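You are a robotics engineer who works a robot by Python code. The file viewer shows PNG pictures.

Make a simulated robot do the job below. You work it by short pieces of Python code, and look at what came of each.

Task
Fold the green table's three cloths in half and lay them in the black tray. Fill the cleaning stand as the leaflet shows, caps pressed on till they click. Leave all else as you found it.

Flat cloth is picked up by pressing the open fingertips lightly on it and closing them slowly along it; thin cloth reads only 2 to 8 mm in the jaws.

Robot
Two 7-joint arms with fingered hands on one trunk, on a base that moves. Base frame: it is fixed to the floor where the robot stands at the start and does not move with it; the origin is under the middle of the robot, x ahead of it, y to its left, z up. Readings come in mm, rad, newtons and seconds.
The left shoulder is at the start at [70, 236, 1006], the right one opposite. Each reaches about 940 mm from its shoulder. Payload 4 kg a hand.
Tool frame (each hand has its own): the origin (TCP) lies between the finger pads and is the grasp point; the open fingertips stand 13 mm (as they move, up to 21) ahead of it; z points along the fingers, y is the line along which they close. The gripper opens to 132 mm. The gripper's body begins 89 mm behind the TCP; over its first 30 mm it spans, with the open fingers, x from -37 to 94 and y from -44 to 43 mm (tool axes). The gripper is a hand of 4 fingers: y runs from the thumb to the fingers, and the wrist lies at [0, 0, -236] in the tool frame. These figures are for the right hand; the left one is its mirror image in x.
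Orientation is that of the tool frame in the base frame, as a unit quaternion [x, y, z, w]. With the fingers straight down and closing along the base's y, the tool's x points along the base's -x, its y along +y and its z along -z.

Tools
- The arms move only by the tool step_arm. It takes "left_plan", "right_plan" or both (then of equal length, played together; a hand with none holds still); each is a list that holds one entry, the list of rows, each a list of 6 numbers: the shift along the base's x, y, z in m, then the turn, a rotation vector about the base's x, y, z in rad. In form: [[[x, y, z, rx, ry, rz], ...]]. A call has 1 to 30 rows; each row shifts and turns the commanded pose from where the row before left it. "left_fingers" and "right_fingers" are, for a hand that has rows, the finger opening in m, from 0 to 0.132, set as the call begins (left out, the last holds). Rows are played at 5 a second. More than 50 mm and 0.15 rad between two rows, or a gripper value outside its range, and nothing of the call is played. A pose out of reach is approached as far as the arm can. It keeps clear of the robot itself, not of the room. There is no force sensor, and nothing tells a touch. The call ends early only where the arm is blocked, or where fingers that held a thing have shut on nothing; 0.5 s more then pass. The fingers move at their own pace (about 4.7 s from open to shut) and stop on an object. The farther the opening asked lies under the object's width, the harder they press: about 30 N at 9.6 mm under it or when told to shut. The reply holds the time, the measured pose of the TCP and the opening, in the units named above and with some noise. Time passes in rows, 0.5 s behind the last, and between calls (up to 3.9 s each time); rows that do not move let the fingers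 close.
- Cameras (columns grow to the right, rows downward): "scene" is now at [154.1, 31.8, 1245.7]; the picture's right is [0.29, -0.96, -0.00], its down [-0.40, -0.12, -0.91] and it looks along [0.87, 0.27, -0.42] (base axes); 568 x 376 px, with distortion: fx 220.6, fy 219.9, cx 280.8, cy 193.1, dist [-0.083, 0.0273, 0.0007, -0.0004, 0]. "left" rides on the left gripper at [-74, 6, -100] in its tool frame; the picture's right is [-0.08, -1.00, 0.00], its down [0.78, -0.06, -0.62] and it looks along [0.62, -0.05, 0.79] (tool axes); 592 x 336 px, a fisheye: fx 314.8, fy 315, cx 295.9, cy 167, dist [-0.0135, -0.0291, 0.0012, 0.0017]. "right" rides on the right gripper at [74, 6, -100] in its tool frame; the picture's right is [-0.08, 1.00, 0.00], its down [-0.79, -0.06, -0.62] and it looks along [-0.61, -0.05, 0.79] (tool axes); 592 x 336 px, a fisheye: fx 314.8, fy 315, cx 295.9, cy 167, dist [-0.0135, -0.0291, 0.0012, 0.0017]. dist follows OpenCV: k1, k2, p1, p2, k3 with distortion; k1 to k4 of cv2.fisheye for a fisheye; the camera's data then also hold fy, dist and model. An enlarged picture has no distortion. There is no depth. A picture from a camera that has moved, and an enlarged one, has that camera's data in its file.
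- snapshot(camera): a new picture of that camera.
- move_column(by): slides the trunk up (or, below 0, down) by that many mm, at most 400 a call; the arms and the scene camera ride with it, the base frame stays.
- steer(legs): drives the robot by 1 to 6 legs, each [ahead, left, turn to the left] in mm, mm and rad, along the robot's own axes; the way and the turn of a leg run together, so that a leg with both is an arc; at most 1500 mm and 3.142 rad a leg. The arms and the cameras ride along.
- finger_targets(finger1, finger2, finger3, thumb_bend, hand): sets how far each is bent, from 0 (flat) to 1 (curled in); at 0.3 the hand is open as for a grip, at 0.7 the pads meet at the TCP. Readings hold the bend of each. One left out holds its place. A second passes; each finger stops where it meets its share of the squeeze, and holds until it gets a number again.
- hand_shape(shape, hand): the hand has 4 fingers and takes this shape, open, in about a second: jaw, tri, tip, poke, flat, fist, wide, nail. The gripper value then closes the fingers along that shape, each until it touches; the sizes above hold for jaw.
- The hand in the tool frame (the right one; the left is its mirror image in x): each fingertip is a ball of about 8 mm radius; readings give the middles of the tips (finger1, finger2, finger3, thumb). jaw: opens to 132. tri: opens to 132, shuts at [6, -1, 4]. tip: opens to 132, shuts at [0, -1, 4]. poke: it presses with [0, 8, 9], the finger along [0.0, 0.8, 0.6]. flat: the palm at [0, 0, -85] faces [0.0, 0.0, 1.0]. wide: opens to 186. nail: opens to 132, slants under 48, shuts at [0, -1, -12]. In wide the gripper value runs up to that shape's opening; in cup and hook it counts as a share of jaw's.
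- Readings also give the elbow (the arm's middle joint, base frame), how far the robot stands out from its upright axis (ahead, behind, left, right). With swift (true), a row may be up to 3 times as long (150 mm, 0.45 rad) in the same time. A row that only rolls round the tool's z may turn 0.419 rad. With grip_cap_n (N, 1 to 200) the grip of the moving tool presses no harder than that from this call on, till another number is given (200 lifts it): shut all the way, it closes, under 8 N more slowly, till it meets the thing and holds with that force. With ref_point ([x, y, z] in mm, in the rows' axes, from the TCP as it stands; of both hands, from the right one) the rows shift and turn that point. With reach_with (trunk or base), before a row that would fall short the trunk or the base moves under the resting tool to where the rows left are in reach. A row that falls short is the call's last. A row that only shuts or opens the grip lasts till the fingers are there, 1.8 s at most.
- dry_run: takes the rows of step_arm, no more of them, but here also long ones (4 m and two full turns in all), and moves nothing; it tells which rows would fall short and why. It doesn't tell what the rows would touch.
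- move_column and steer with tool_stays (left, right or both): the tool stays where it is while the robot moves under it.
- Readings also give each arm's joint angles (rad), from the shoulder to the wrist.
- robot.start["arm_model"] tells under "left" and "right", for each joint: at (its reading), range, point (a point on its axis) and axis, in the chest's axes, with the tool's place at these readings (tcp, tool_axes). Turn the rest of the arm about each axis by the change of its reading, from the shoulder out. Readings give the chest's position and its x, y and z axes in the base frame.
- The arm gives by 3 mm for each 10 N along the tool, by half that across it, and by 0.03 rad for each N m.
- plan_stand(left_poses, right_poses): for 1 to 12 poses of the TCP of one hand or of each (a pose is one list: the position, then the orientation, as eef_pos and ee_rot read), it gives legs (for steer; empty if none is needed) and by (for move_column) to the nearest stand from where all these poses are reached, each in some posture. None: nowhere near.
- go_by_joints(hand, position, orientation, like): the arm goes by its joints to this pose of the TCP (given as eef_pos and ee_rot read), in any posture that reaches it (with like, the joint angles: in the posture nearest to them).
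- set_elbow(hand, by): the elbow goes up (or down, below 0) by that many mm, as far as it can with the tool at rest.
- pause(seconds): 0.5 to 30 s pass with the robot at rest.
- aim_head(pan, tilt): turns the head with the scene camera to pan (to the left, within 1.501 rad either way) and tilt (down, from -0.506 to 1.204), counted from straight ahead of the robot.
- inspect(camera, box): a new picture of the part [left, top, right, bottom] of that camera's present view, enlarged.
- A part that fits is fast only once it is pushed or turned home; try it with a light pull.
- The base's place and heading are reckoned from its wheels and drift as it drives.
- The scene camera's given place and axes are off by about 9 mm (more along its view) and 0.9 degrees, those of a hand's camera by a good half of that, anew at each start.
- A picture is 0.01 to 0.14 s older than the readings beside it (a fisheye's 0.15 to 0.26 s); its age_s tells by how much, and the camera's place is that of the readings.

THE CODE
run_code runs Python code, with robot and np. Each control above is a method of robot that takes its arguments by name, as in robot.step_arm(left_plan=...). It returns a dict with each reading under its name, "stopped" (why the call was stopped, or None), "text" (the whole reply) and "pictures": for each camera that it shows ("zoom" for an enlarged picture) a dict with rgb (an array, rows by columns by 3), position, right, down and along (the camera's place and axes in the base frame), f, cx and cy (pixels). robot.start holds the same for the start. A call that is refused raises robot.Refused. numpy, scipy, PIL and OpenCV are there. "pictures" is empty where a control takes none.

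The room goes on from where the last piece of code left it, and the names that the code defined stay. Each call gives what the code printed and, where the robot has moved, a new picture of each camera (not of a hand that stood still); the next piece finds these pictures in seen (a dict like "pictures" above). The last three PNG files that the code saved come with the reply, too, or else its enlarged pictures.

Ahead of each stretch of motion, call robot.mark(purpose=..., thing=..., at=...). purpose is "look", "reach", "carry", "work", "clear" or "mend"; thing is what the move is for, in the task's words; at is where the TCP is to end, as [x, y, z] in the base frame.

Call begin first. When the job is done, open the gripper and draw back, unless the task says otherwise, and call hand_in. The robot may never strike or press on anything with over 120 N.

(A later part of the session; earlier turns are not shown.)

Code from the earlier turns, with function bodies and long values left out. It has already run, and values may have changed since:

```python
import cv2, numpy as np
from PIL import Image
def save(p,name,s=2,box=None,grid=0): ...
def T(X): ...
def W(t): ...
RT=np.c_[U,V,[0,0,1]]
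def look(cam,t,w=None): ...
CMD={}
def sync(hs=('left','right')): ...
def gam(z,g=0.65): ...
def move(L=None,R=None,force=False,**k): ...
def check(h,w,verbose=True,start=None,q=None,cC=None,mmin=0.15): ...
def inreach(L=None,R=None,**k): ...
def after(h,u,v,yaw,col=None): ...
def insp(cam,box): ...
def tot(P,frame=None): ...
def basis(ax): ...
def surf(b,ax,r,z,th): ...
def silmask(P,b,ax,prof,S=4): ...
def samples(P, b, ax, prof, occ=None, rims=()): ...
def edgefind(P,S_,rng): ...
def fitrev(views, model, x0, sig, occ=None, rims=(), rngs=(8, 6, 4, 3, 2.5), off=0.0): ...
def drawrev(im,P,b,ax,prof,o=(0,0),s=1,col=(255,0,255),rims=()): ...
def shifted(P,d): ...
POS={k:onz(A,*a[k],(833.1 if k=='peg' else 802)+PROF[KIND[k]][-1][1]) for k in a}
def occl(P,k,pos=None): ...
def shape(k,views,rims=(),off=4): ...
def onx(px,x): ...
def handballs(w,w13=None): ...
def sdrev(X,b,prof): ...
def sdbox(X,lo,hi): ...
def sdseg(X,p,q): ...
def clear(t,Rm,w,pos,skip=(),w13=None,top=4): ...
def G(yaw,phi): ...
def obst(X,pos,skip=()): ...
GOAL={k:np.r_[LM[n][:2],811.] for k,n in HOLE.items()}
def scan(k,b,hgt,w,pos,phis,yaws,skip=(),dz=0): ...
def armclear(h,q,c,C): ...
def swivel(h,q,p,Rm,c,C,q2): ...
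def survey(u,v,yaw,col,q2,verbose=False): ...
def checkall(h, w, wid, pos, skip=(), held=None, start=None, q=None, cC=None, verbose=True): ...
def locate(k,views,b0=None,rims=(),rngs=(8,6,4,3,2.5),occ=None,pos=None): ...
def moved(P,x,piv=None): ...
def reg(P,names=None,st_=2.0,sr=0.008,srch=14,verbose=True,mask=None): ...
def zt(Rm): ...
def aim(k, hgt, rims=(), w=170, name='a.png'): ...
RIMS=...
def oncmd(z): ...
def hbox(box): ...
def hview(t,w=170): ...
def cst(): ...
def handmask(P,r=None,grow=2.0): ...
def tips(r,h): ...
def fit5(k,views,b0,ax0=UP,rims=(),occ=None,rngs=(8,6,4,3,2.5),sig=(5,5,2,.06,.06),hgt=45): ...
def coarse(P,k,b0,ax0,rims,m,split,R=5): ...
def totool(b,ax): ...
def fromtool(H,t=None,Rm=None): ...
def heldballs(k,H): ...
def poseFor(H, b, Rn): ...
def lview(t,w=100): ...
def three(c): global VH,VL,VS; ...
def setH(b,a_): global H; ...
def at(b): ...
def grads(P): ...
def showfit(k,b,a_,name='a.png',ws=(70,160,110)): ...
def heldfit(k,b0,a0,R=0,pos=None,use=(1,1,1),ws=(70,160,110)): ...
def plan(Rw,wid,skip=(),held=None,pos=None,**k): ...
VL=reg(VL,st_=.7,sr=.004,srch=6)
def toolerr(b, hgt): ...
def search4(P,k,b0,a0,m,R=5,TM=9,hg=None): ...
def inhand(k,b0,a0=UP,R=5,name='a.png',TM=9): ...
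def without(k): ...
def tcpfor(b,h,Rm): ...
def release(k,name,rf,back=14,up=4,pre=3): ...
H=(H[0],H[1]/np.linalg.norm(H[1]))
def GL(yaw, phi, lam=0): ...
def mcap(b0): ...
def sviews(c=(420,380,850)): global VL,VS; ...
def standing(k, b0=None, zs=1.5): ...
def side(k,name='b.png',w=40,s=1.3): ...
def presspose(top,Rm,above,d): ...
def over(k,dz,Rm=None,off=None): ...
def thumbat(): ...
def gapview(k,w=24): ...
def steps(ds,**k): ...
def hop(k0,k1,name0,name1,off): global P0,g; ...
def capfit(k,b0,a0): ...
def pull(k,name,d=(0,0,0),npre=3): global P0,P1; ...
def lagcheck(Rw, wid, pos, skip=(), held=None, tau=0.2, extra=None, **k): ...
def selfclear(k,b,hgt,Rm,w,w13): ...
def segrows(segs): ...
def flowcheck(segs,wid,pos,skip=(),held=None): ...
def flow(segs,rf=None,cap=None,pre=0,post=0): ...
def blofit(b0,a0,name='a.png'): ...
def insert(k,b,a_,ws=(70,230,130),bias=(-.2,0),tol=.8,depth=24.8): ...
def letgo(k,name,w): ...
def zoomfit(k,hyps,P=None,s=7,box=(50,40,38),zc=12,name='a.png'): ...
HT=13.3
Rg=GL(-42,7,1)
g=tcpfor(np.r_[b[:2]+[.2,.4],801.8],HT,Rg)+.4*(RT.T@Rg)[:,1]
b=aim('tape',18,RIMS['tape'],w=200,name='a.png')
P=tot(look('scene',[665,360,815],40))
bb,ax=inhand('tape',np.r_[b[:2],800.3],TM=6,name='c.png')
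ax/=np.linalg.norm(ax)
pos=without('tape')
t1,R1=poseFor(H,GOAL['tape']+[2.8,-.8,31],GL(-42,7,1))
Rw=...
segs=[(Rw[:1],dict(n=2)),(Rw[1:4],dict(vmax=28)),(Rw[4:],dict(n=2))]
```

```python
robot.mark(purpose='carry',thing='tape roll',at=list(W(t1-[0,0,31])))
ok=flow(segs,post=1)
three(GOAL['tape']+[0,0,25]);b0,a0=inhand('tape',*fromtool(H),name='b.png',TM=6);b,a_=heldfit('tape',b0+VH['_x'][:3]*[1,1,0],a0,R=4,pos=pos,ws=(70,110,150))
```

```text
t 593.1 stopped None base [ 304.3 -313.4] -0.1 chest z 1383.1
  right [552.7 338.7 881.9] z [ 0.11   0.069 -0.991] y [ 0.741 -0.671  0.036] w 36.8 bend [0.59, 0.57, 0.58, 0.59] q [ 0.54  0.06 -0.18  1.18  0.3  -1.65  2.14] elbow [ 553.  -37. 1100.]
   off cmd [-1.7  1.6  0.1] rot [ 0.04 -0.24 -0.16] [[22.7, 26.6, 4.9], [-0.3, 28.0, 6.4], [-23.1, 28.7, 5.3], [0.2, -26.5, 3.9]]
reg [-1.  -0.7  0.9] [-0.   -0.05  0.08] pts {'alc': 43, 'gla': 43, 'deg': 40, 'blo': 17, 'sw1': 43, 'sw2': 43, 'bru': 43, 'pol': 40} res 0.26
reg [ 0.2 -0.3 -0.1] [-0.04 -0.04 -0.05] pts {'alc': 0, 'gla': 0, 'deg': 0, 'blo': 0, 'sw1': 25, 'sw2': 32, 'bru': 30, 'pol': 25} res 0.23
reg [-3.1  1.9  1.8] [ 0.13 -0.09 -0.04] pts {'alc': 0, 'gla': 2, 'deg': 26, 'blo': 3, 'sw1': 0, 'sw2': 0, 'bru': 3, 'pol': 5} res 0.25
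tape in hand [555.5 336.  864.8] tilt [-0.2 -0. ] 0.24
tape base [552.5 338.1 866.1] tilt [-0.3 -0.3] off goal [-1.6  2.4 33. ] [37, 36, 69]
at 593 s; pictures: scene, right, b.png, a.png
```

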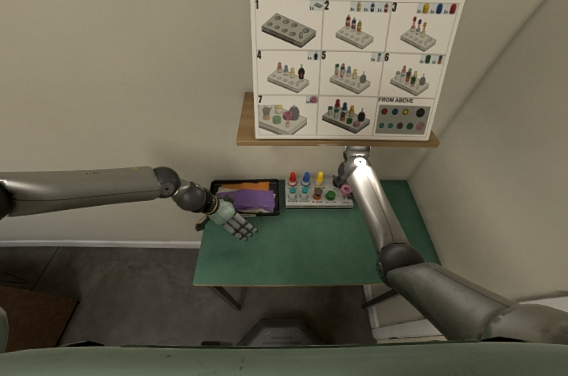

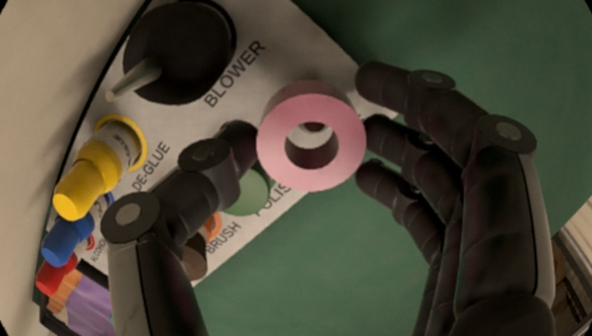

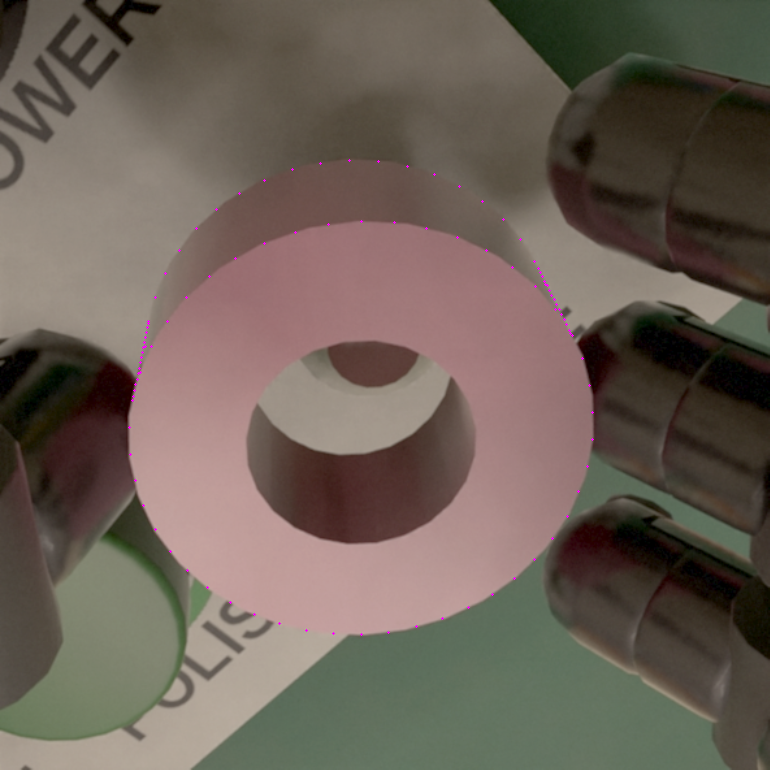

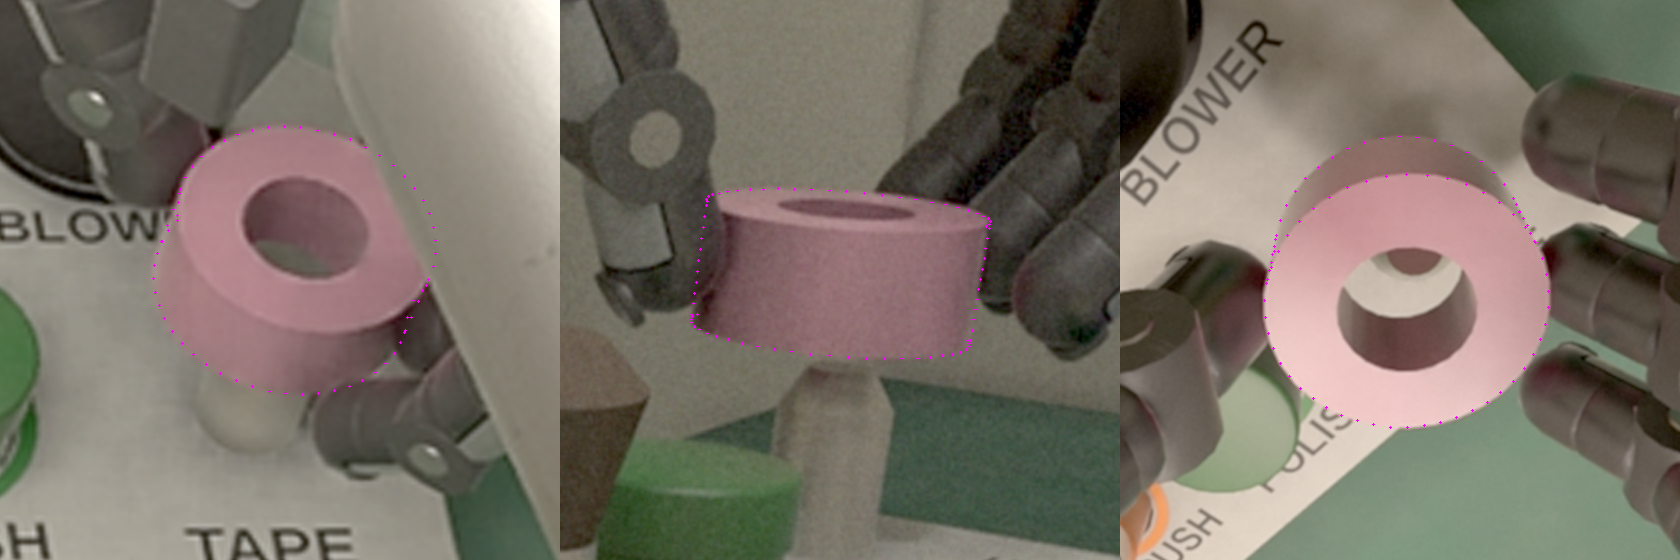

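```python
setH(b,np.array([0,0,1.]))
ok=flow([([at(GOAL['tape']+[-.2,0,30]),at(GOAL['tape']+[-.2,0,25])],dict(n=3))],post=1)
three(GOAL['tape']+[0,0,25]);b,a_=heldfit('tape',*fromtool(H),R=1.5,pos=pos,ws=(70,110,150))
P=hview(b+[0,0,10],120);im=cv2.resize(gam(P,.6),None,fx=1.3,fy=1.3);Image.fromarray(im).save('b.png')
```

```text
t 594.3 stopped None base [ 304.3 -313.4] -0.1 chest z 1383.1
  right [554.5 336.3 873.4] z [ 0.11   0.069 -0.991] y [ 0.741 -0.671  0.036] w 36.5 bend [0.59, 0.58, 0.58, 0.59] q [ 0.52  0.05 -0.18  1.17  0.3  -1.63  2.13] elbow [ 552.  -40. 1098.]
   off cmd [-1.2  1.5 -0.4] rot [ 0.04 -0.24 -0.16] [[22.7, 26.6, 4.9], [-0.2, 27.7, 5.8], [-23.1, 28.7, 5.3], [-0.6, -28.3, 3.9]]
reg [-0.8 -0.6  0.9] [-0.   -0.05  0.08] pts {'alc': 41, 'gla': 43, 'deg': 39, 'blo': 18, 'sw1': 43, 'sw2': 42, 'bru': 43, 'pol': 40} res 0.24
reg [ 0.  -0.2 -0.1] [-0.03 -0.03 -0.04] pts {'alc': 0, 'gla': 0, 'deg': 0, 'blo': 0, 'sw1': 25, 'sw2': 32, 'bru': 29, 'pol': 24} res 0.19
reg [-2.4  1.8  1. ] [ 0.15 -0.05  0.02] pts {'alc': 0, 'gla': 0, 'deg': 25, 'blo': 1, 'sw1': 0, 'sw2': 0, 'bru': 7, 'pol': 8} res 0.26
tape base [554.5 335.7 857.2] tilt [-0.5 -0. ] off goal [ 0.4 -0.  24.1] [46, 40, 74]
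at 594 s; pictures: scene, right, a.png, b.png
```

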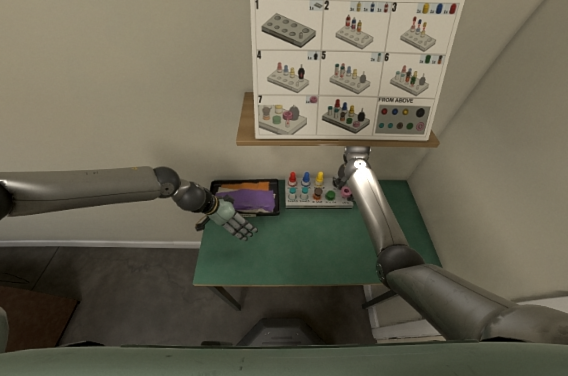

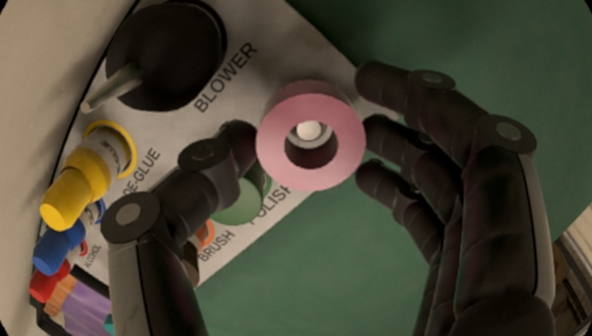

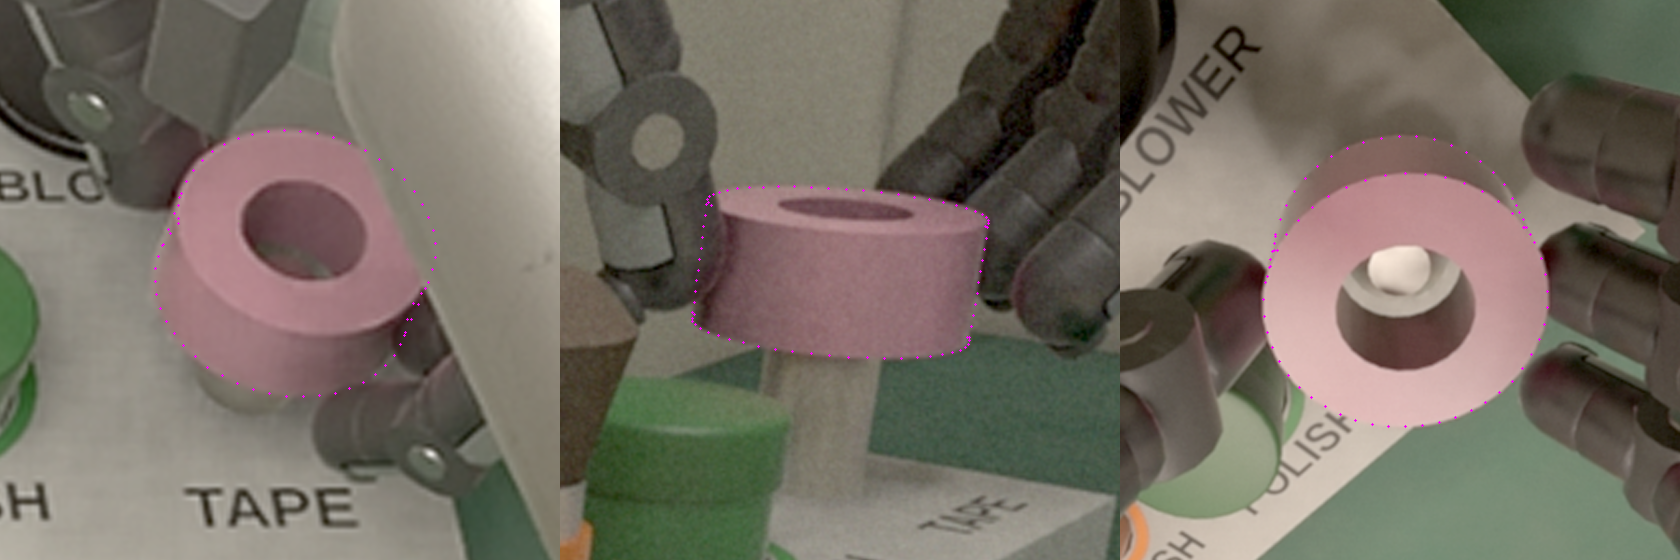

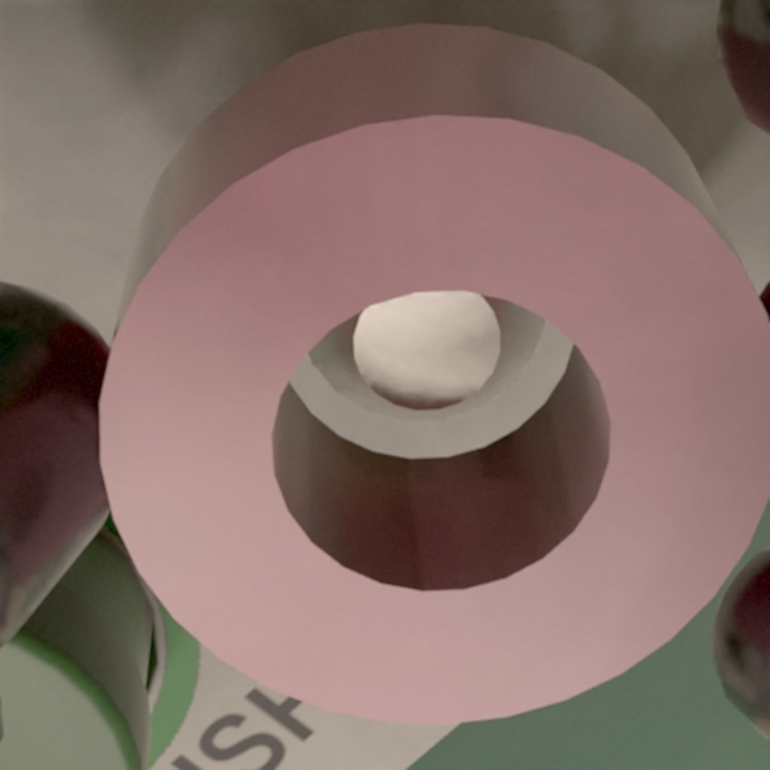

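```python
r=steps([(-.2,0,-3),(0,0,-5),(0,0,-6),(0,0,-6),(0,0,-4.3)])
three(GOAL['tape']+[0,0,25]);showfit('tape',GOAL['tape'],np.array([0,0,1.]),name='b.png',ws=(70,110,150))
```

```text
t 595.6 stopped None base [ 304.3 -313.4] -0.1 chest z 1383.1
  right [554.4 336.3 849.4] z [ 0.11   0.069 -0.991] y [ 0.741 -0.671  0.036] w 36.5 bend [0.59, 0.58, 0.58, 0.59] q [ 0.52  0.04 -0.16  1.1   0.3  -1.56  2.13] elbow [ 547.  -41. 1098.]
   off cmd [-1.1  1.6 -0.1] [[22.7, 26.6, 4.9], [-0.2, 27.7, 5.8], [-23.1, 28.7, 5.3], [-0.6, -28.3, 3.9]] thumb [533.5 355.2 844.5]
reg [-0.9 -0.6  0.8] [-0.   -0.06  0.09] pts {'alc': 42, 'gla': 43, 'deg': 38, 'blo': 3, 'sw1': 43, 'sw2': 43, 'bru': 43, 'pol': 37} res 0.25
reg [ 0.  -0.3 -0.2] [-0.03 -0.06 -0.06] pts {'alc': 0, 'gla': 0, 'deg': 0, 'blo': 0, 'sw1': 24, 'sw2': 32, 'bru': 28, 'pol': 22} res 0.28
reg [-3.3  1.7  5. ] [ 0.18 -0.08 -0.08] pts {'alc': 0, 'gla': 0, 'deg': 17, 'blo': 0, 'sw1': 0, 'sw2': 0, 'bru': 13, 'pol': 16} res 0.16
at 596 s; pictures: scene, right, b.png
```

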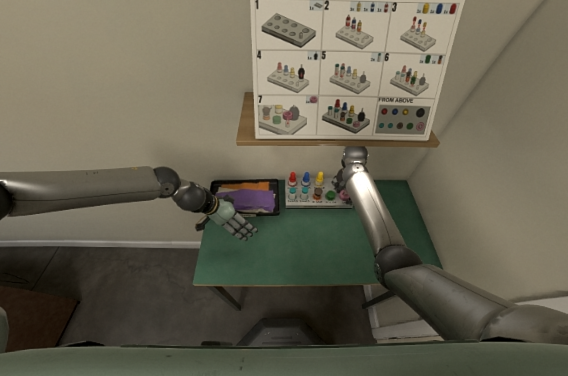

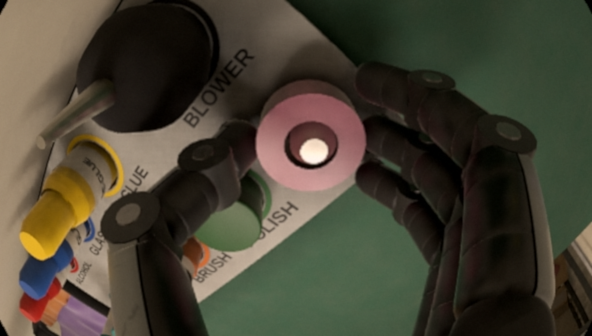

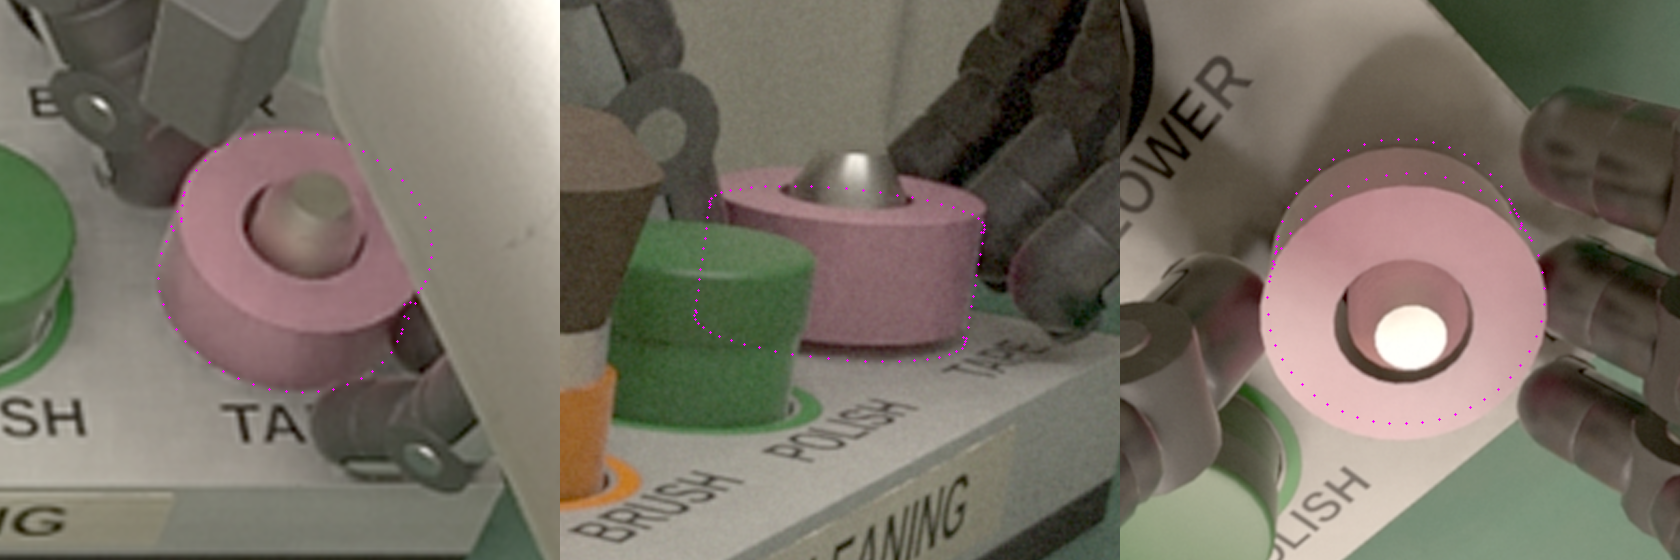

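```python
r=steps([(0,0,-2.0)])
P=lview(GOAL['tape']+[0,0,10],24);save(gam(P,.55)[::-1,::-1],'a.png',1.3)
r=letgo('tape','tape roll',50)
three(GOAL['tape']+[0,0,25]);showfit('tape',GOAL['tape'],np.array([0,0,1.]),name='b.png',ws=(70,110,150))
```

```text
t 596.0 stopped None base [ 304.3 -313.4] -0.1 chest z 1383.1
  right [554.6 336.5 848.9] z [ 0.11   0.069 -0.991] y [ 0.741 -0.671  0.036] w 36.5 bend [0.59, 0.58, 0.58, 0.59] q [ 0.52  0.04 -0.16  1.1   0.3  -1.56  2.13] elbow [ 547.  -40. 1098.]
   off cmd [-0.9  1.8  1.4] [[22.7, 26.6, 4.9], [-0.2, 27.7, 5.8], [-23.1, 28.7, 5.3], [-0.6, -28.3, 3.9]] thumb [533.7 355.3 844. ]
t 597.5 stopped None base [ 304.3 -313.4] -0.1 chest z 1383.0
  right [554.1 336.1 847.9] z [ 0.11   0.069 -0.991] y [ 0.741 -0.671  0.036] w 54.2 bend [0.55, 0.54, 0.53, 0.52] q [ 0.52  0.04 -0.16  1.1   0.3  -1.55  2.13] elbow [ 547.  -40. 1098.]
   off cmd [-1.4  1.4  0.4] [[22.8, 31.3, 5.6], [-0.6, 32.9, 6.0], [-23.3, 35.7, 4.9], [-0.2, -38.5, 3.0]] thumb [525.8 362.  843.5]
reg [-0.6 -0.5  0.6] [ 0.   -0.04  0.09] pts {'alc': 41, 'gla': 42, 'deg': 38, 'blo': 0, 'sw1': 43, 'sw2': 42, 'bru': 40, 'pol': 37} res 0.24
reg [ 0.1 -0.3 -0.1] [-0.03 -0.06 -0.08] pts {'alc': 0, 'gla': 0, 'deg': 0, 'blo': 0, 'sw1': 25, 'sw2': 33, 'bru': 29, 'pol': 23} res 0.27
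reg [-2.5  1.4  2.2] [ 0.25 -0.07 -0.02] pts {'alc': 0, 'gla': 0, 'deg': 12, 'blo': 0, 'sw1': 0, 'sw2': 0, 'bru': 13, 'pol': 16} res 0.17
at 598 s; pictures: scene, right, a.png, b.png
```

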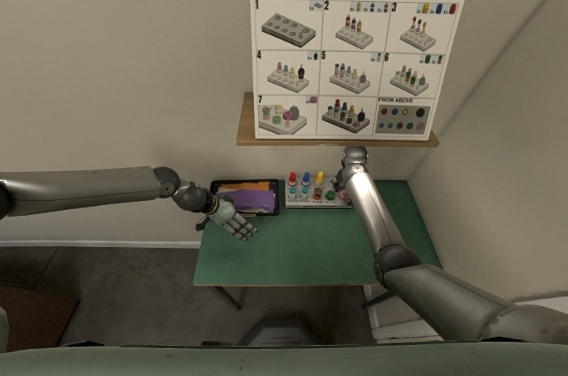

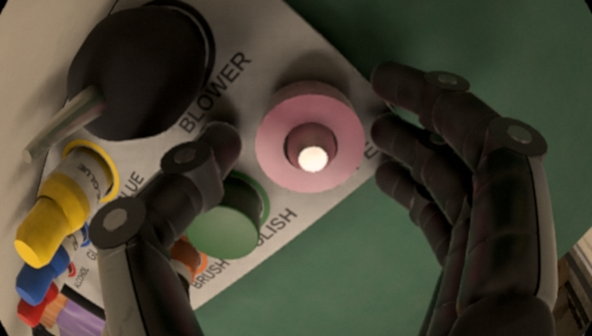

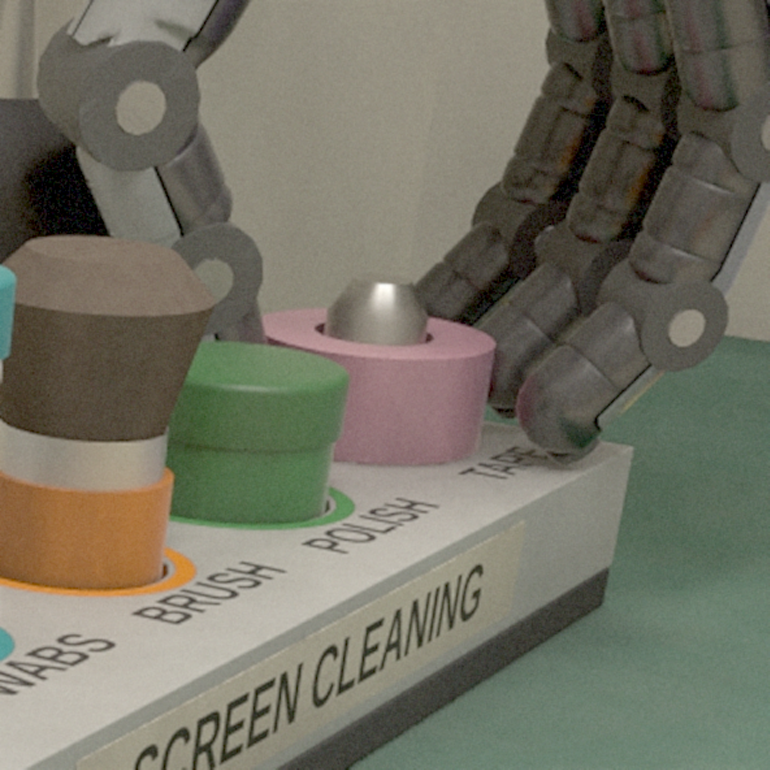

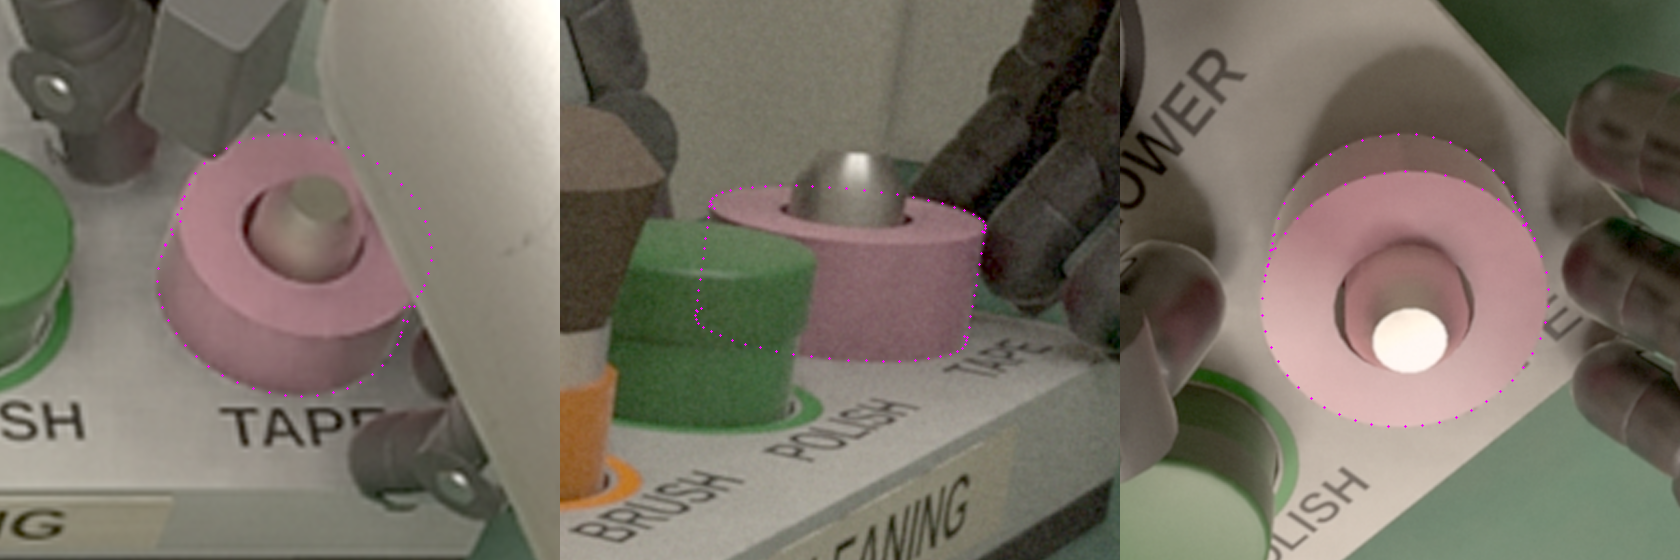

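```python
t=T(CMD['right'][0]);Rc=CMD['right'][1]
segs=[([(t+[0,0,16],Rc),(t+[0,-2,34],GL(-42,8,1))],dict(n=3)),([(t+[8,-26,43],G(-40,12)),(t+[26,-85,50],G(-32,20)),((610,170,905),G(-20,28))],dict(vmax=36))]
ok,cl=flowcheck(segs,52,POS)
if ok and cl>0:
    robot.mark(purpose='clear',thing='tape roll',at=list(W(np.array([610,170,905.]))))
    ok=flow(segs,post=1)
    sviews()
    for k in ('R','B','Y','blo','sw1','sw2','pol','bru'): standing(k)
    save(gam(VL,.6)[::-1,::-1],'b.png',1.6);P=tot(look('scene',(445,370,850),80));save(gam(P,.6),'a.png',2.4)
```

```text
right OK shelf gap 68, wall gap 253, err 0.1, margin 0.36 (j6) end [-0.22  0.23 -0.09  2.09  0.23 -1.41  1.86] marg 0.43 elbow [ 616. -283. 1046.] j5 [ 569.   -9. 1090.]
   9 rows [(-0.6, 'stand', 'th', 0), (3.1, 'tape', 'th', 1), (9.2, 'pol', 'th', 0), (10.9, 'blo', 'th', 0), (11.4, 'shelf', 'wrist', 4), (15.2, 'peg', 'th', 1)] every row is in reach
at 598 s; pictures: scene
```

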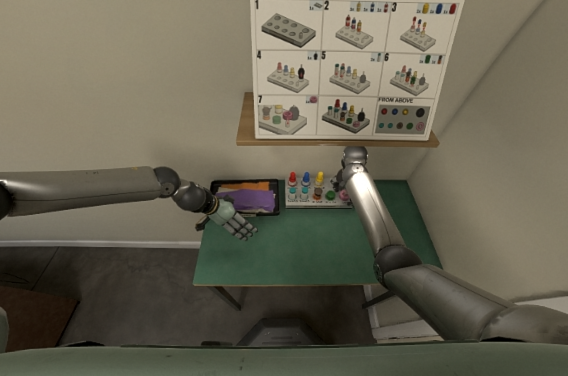

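```python
robot.mark(purpose='clear',thing='tape roll',at=list(W(np.array([610,170,905.]))))
ok=flow(segs,post=1)
sviews()
sv={k:POS.pop(k) for k in ('red','blue','yel','cr','cb','cy')}
for k,k0 in (('R','red'),('B','blue'),('Y','yel')): POS[k]=sv[k0]
for k in ('R','B','Y','blo','sw1','sw2','pol','bru'): standing(k)
save(gam(VL,.6)[::-1,::-1],'b.png',1.6);P=tot(look('scene',(445,370,850),80));save(gam(P,.6),'a.png',2.4)
```

```text
t 598.4 stopped stopped in row 3 (right hand): the held thing left the tool; the commanded pose is now the measured one base [ 304.3 -313.4] -0.1 chest z 1383.0
  right [554.8 335.2 874.7] z [ 0.109  0.089 -0.99 ] y [ 0.742 -0.671  0.021] w 49.4 bend [0.55, 0.54, 0.55, 0.55] q [ 0.51  0.06 -0.18  1.2   0.32 -1.62  2.12] elbow [ 553.  -45. 1095.]
   ['stopped in row 3 (right hand): the held thing left the tool; the commanded pose is now the measured one']
   off cmd [-55.2 165.2 -30.3] rot [-17.89   9.35 -22.11] [[22.3, 32.9, 5.5], [-0.1, 34.7, 5.8], [-22.8, 33.6, 4.7], [0.3, -34.7, 4.1]]
reg [-0.9 -0.6  0.7] [-0.   -0.06  0.1 ] pts {'alc': 43, 'gla': 42, 'deg': 37, 'blo': 16, 'sw1': 43, 'sw2': 42, 'bru': 43, 'pol': 42} res 0.25
reg [ 0.3 -0.1 -0.3] [-0.05 -0.01 -0.01] pts {'alc': 39, 'gla': 23, 'deg': 0, 'blo': 0, 'sw1': 43, 'sw2': 33, 'bru': 29, 'pol': 24} res 0.24
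R top [344.3 407.  896.8] off [-1.   0.5  0.5] tilt [-0.1  0.3] 0.48
B top [400.9 406.5 896.8] off [-0.6  0.1  0.5] tilt [-0.1 -0.3] 0.46
Y top [456.7 407.  896.8] off [-0.8  0.6  0.5] tilt [-0.3 -0.2] 0.43
blo top [536.5 403.8 915.9] off [-2.  -0.2 -1.1] tilt [-3.7 -1.4] 0.44
sw1 top [341.3 335.9 882.5] off [-1.  -0.3  0.2] tilt [-1.2 -0.5] 0.45
sw2 top [389.7 335.8 882.5] off [-0.7 -0.4  0.2] tilt [-1.4 -0.9] 0.25
pol top [496.5 335.8 854.2] off [ 0.2 -0.2  0.4] tilt [-2.4 -0.3] 0.26
bru top [443.3 336.7 879.1] off [0.8 0.6 1.6] tilt [-0.5  1. ] 0.23
at 598 s; pictures: scene, right, b.png, a.png
```

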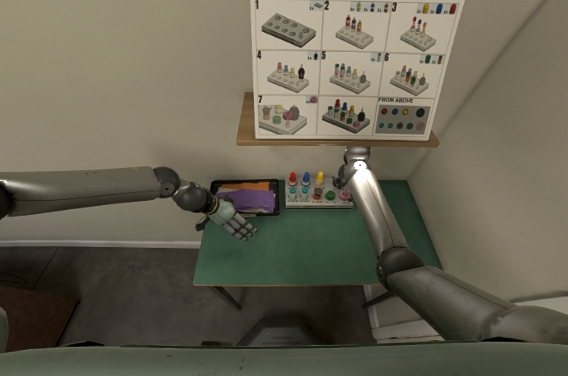

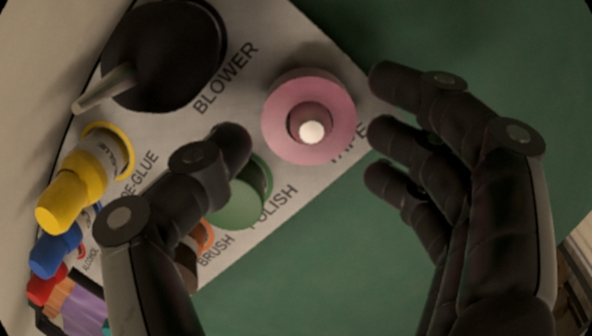

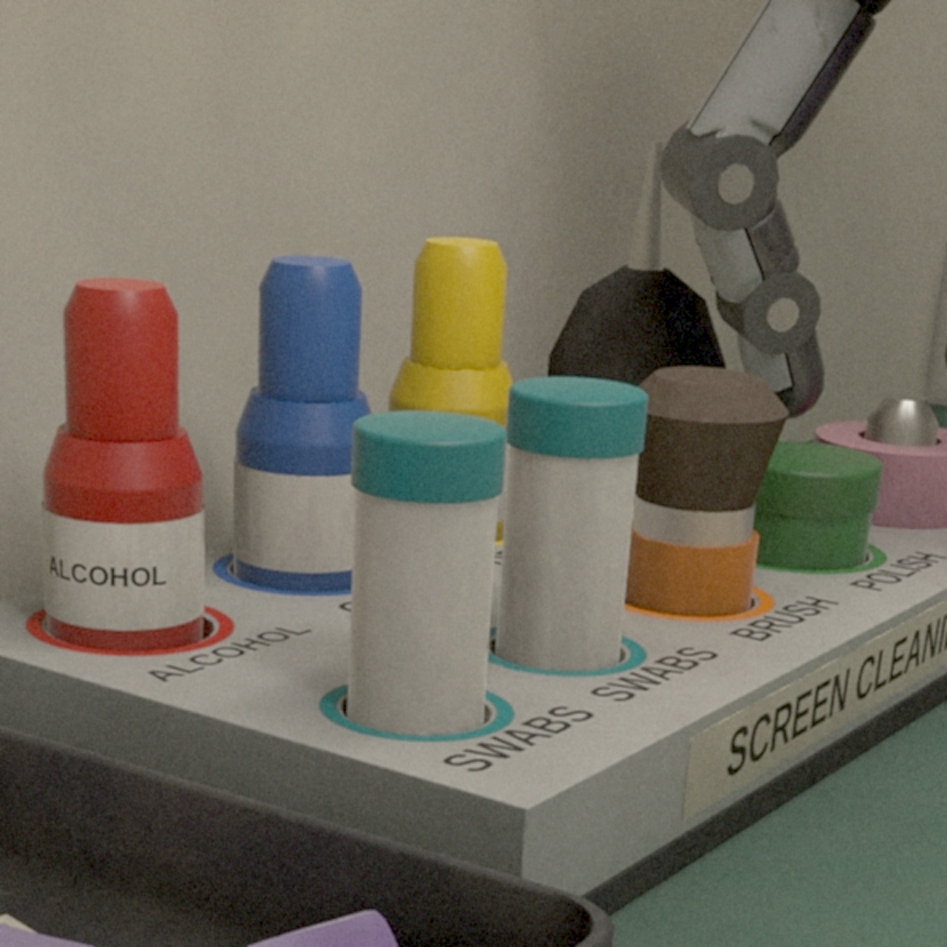

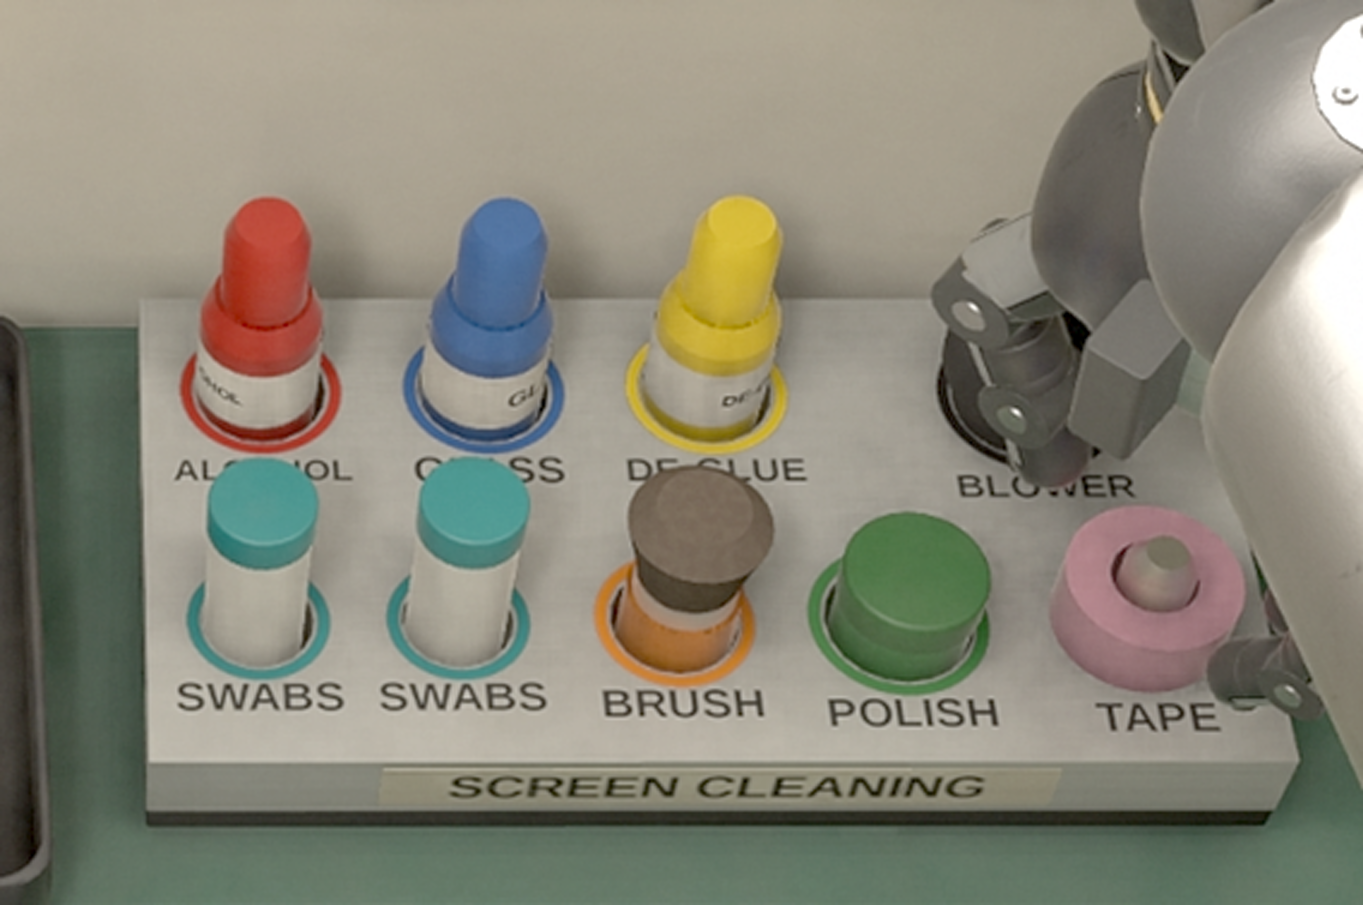

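```python
segs=[([(t+[1,-6,38],GL(-42,9,1))],dict(n=1)),([(t+[8,-26,44],G(-40,12)),(t+[26,-85,50],G(-32,20)),((610,170,905),G(-20,28))],dict(vmax=36))]
ok,cl=flowcheck(segs,52,POS)
if ok and cl>4:
    ok=flow(segs,post=1,rf=70)
    P=tot(look('scene',(445,370,850),80));save(gam(P,.6),'a.png',2.4)
    P=tot(look('scene',(150,350,820),90));save(gam(P,.6),'b.png',2.2)
    P=robot.inspect(camera='scene',box=[170,0,520,300])['pictures']['zoom'];save(gam(P,.7),'c.png',2.2)
```

```text
right OK shelf gap 67, wall gap 253, err 0.1, margin 0.36 (j6) end [-0.22  0.23 -0.09  2.09  0.24 -1.41  1.85] marg 0.43 elbow [ 615. -283. 1046.] j5 [ 568.   -9. 1090.]
   7 rows [(10.9, 'shelf', 'wrist', 1), (13.7, 'blo', 'th', 0), (13.7, 'tape', 'th', 0), (17.2, 'peg', 'th', 2), (17.9, 'pol', 'th', 0), (26.4, 'stand', 'f3', 0)] every row is in reach
t 600.5 stopped None base [ 304.3 -313.4] -0.1 chest z 1383.1
  right [610.7 170.1 905. ] z [ 0.161  0.444 -0.882] y [ 0.941 -0.338  0.001] w 69.5 bend [0.49, 0.49, 0.49, 0.49] q [-0.22  0.22 -0.09  2.09  0.28 -1.41  1.82] elbow [ 613. -287. 1045.]
   off cmd [0.7 0.1 0. ] rot [ 0.12 -0.13  0.24] [[23.7, 43.2, 5.7], [-0.5, 42.8, 5.8], [-22.4, 42.9, 5.6], [0.2, -43.5, 4.3]]
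at 600 s; pictures: scene, right, a.png, b.png, c.png
```

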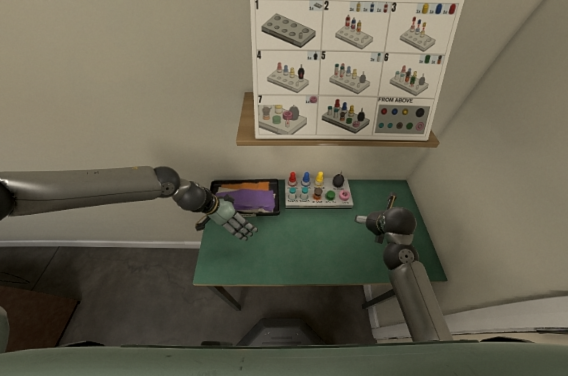

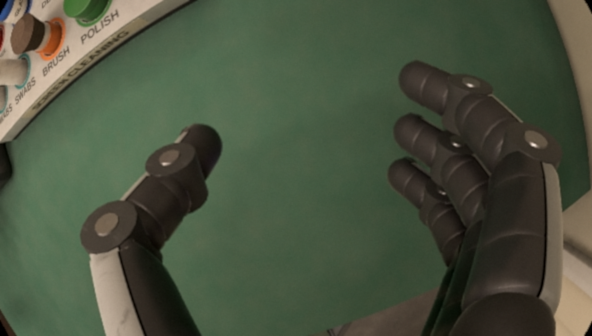

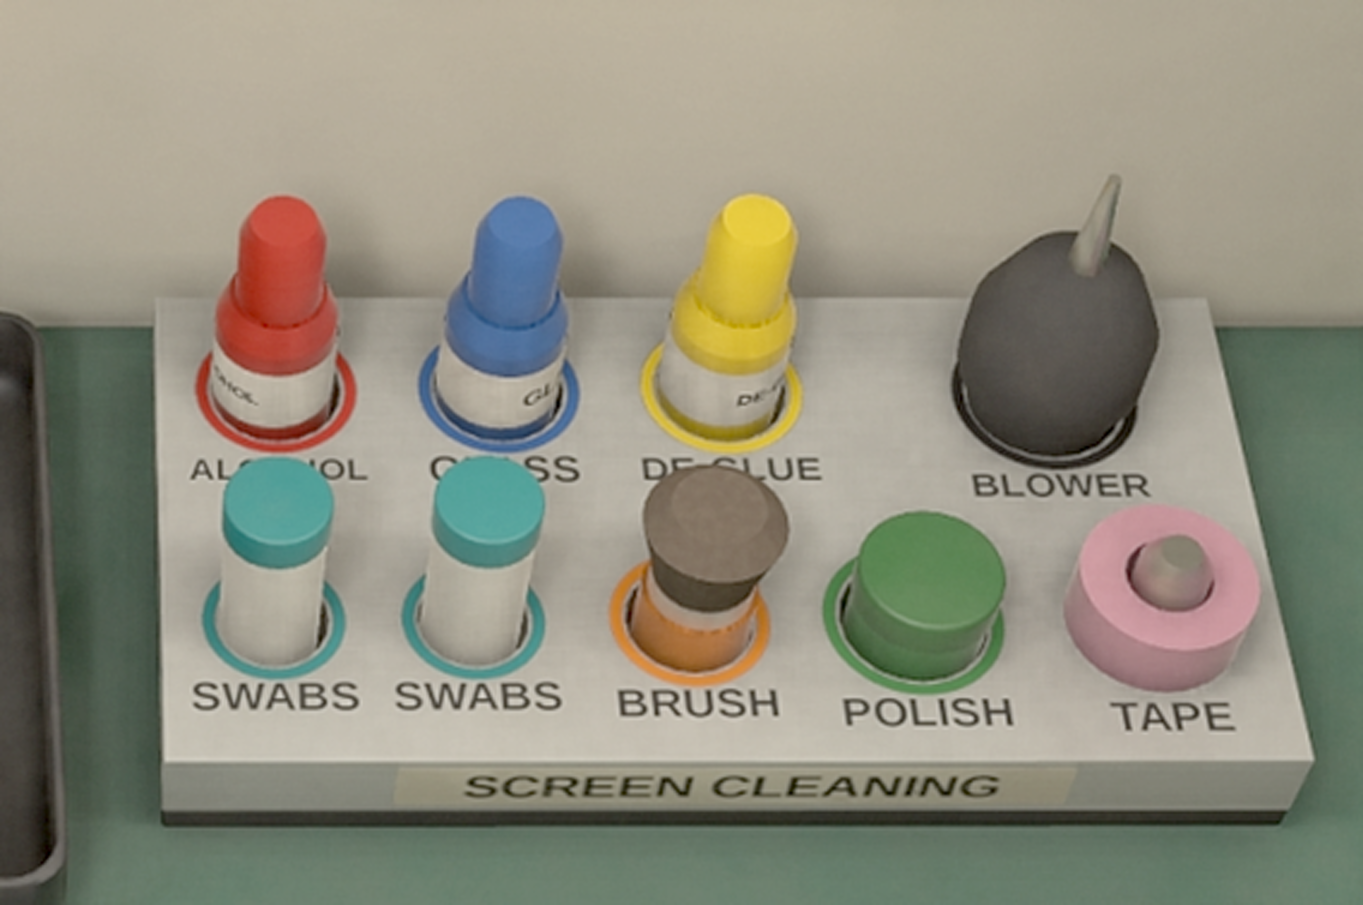

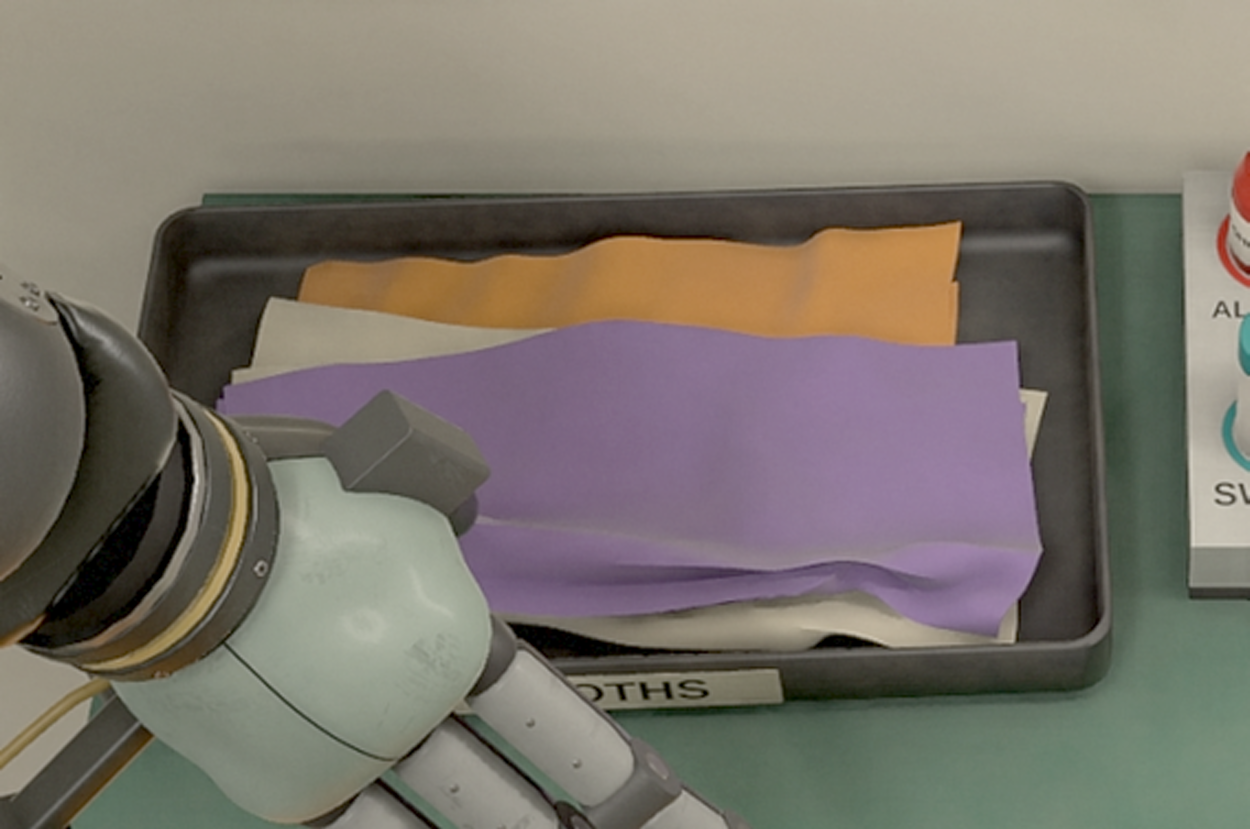

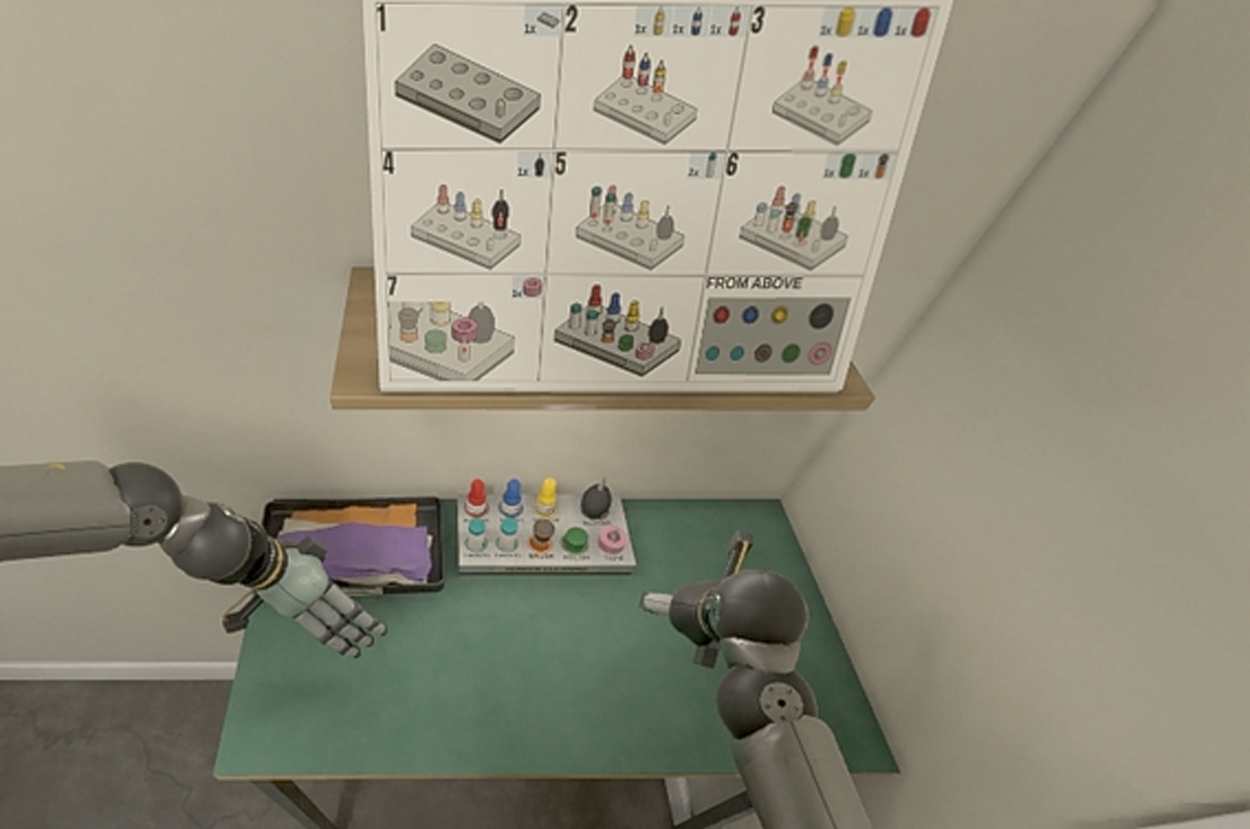

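```python
sync(['left']);tl=T(CMD['left'][0]);Lw=[(tl+[-4,-30,14],None),(tl+[-10,-85,22],None)]
ok=check('left',Lw) and inreach(L=Lw,vmax=30)
if ok:
    robot.mark(purpose='clear',thing='cloths',at=list(W(Lw[-1][0])))
    r=move(L=Lw,vmax=30,post=1,quiet=True)
    P=tot(look('scene',(150,350,820),90));save(gam(P,.6),'b.png',2.4)
```

```text
left OK shelf gap 171, wall gap 795, err 0.0, margin 0.43 (j4) end [ 1.33  1.02 -1.99  2.09 -0.57 -0.34 -0.22] marg 0.43 elbow [-213.  -45. 1324.] j5 [   5.   72. 1188.]
every row is in reach
t 601.6 stopped None base [ 304.3 -313.4] -0.1 chest z 1383.2
  left [142.8 126.3 914.7] z [ 0.386  0.24  -0.891] y [ 0.523 -0.852 -0.003] w 131.5 bend [0.3, 0.3, 0.3, 0.3] q [ 1.32  1.03 -1.96  2.1  -0.58 -0.35 -0.22] elbow [-215.  -48. 1321.]
   off cmd left [-0.1 -0.6  0.8] rot [0.07 0.14 0.03]
at 602 s; pictures: scene, left, b.png
```

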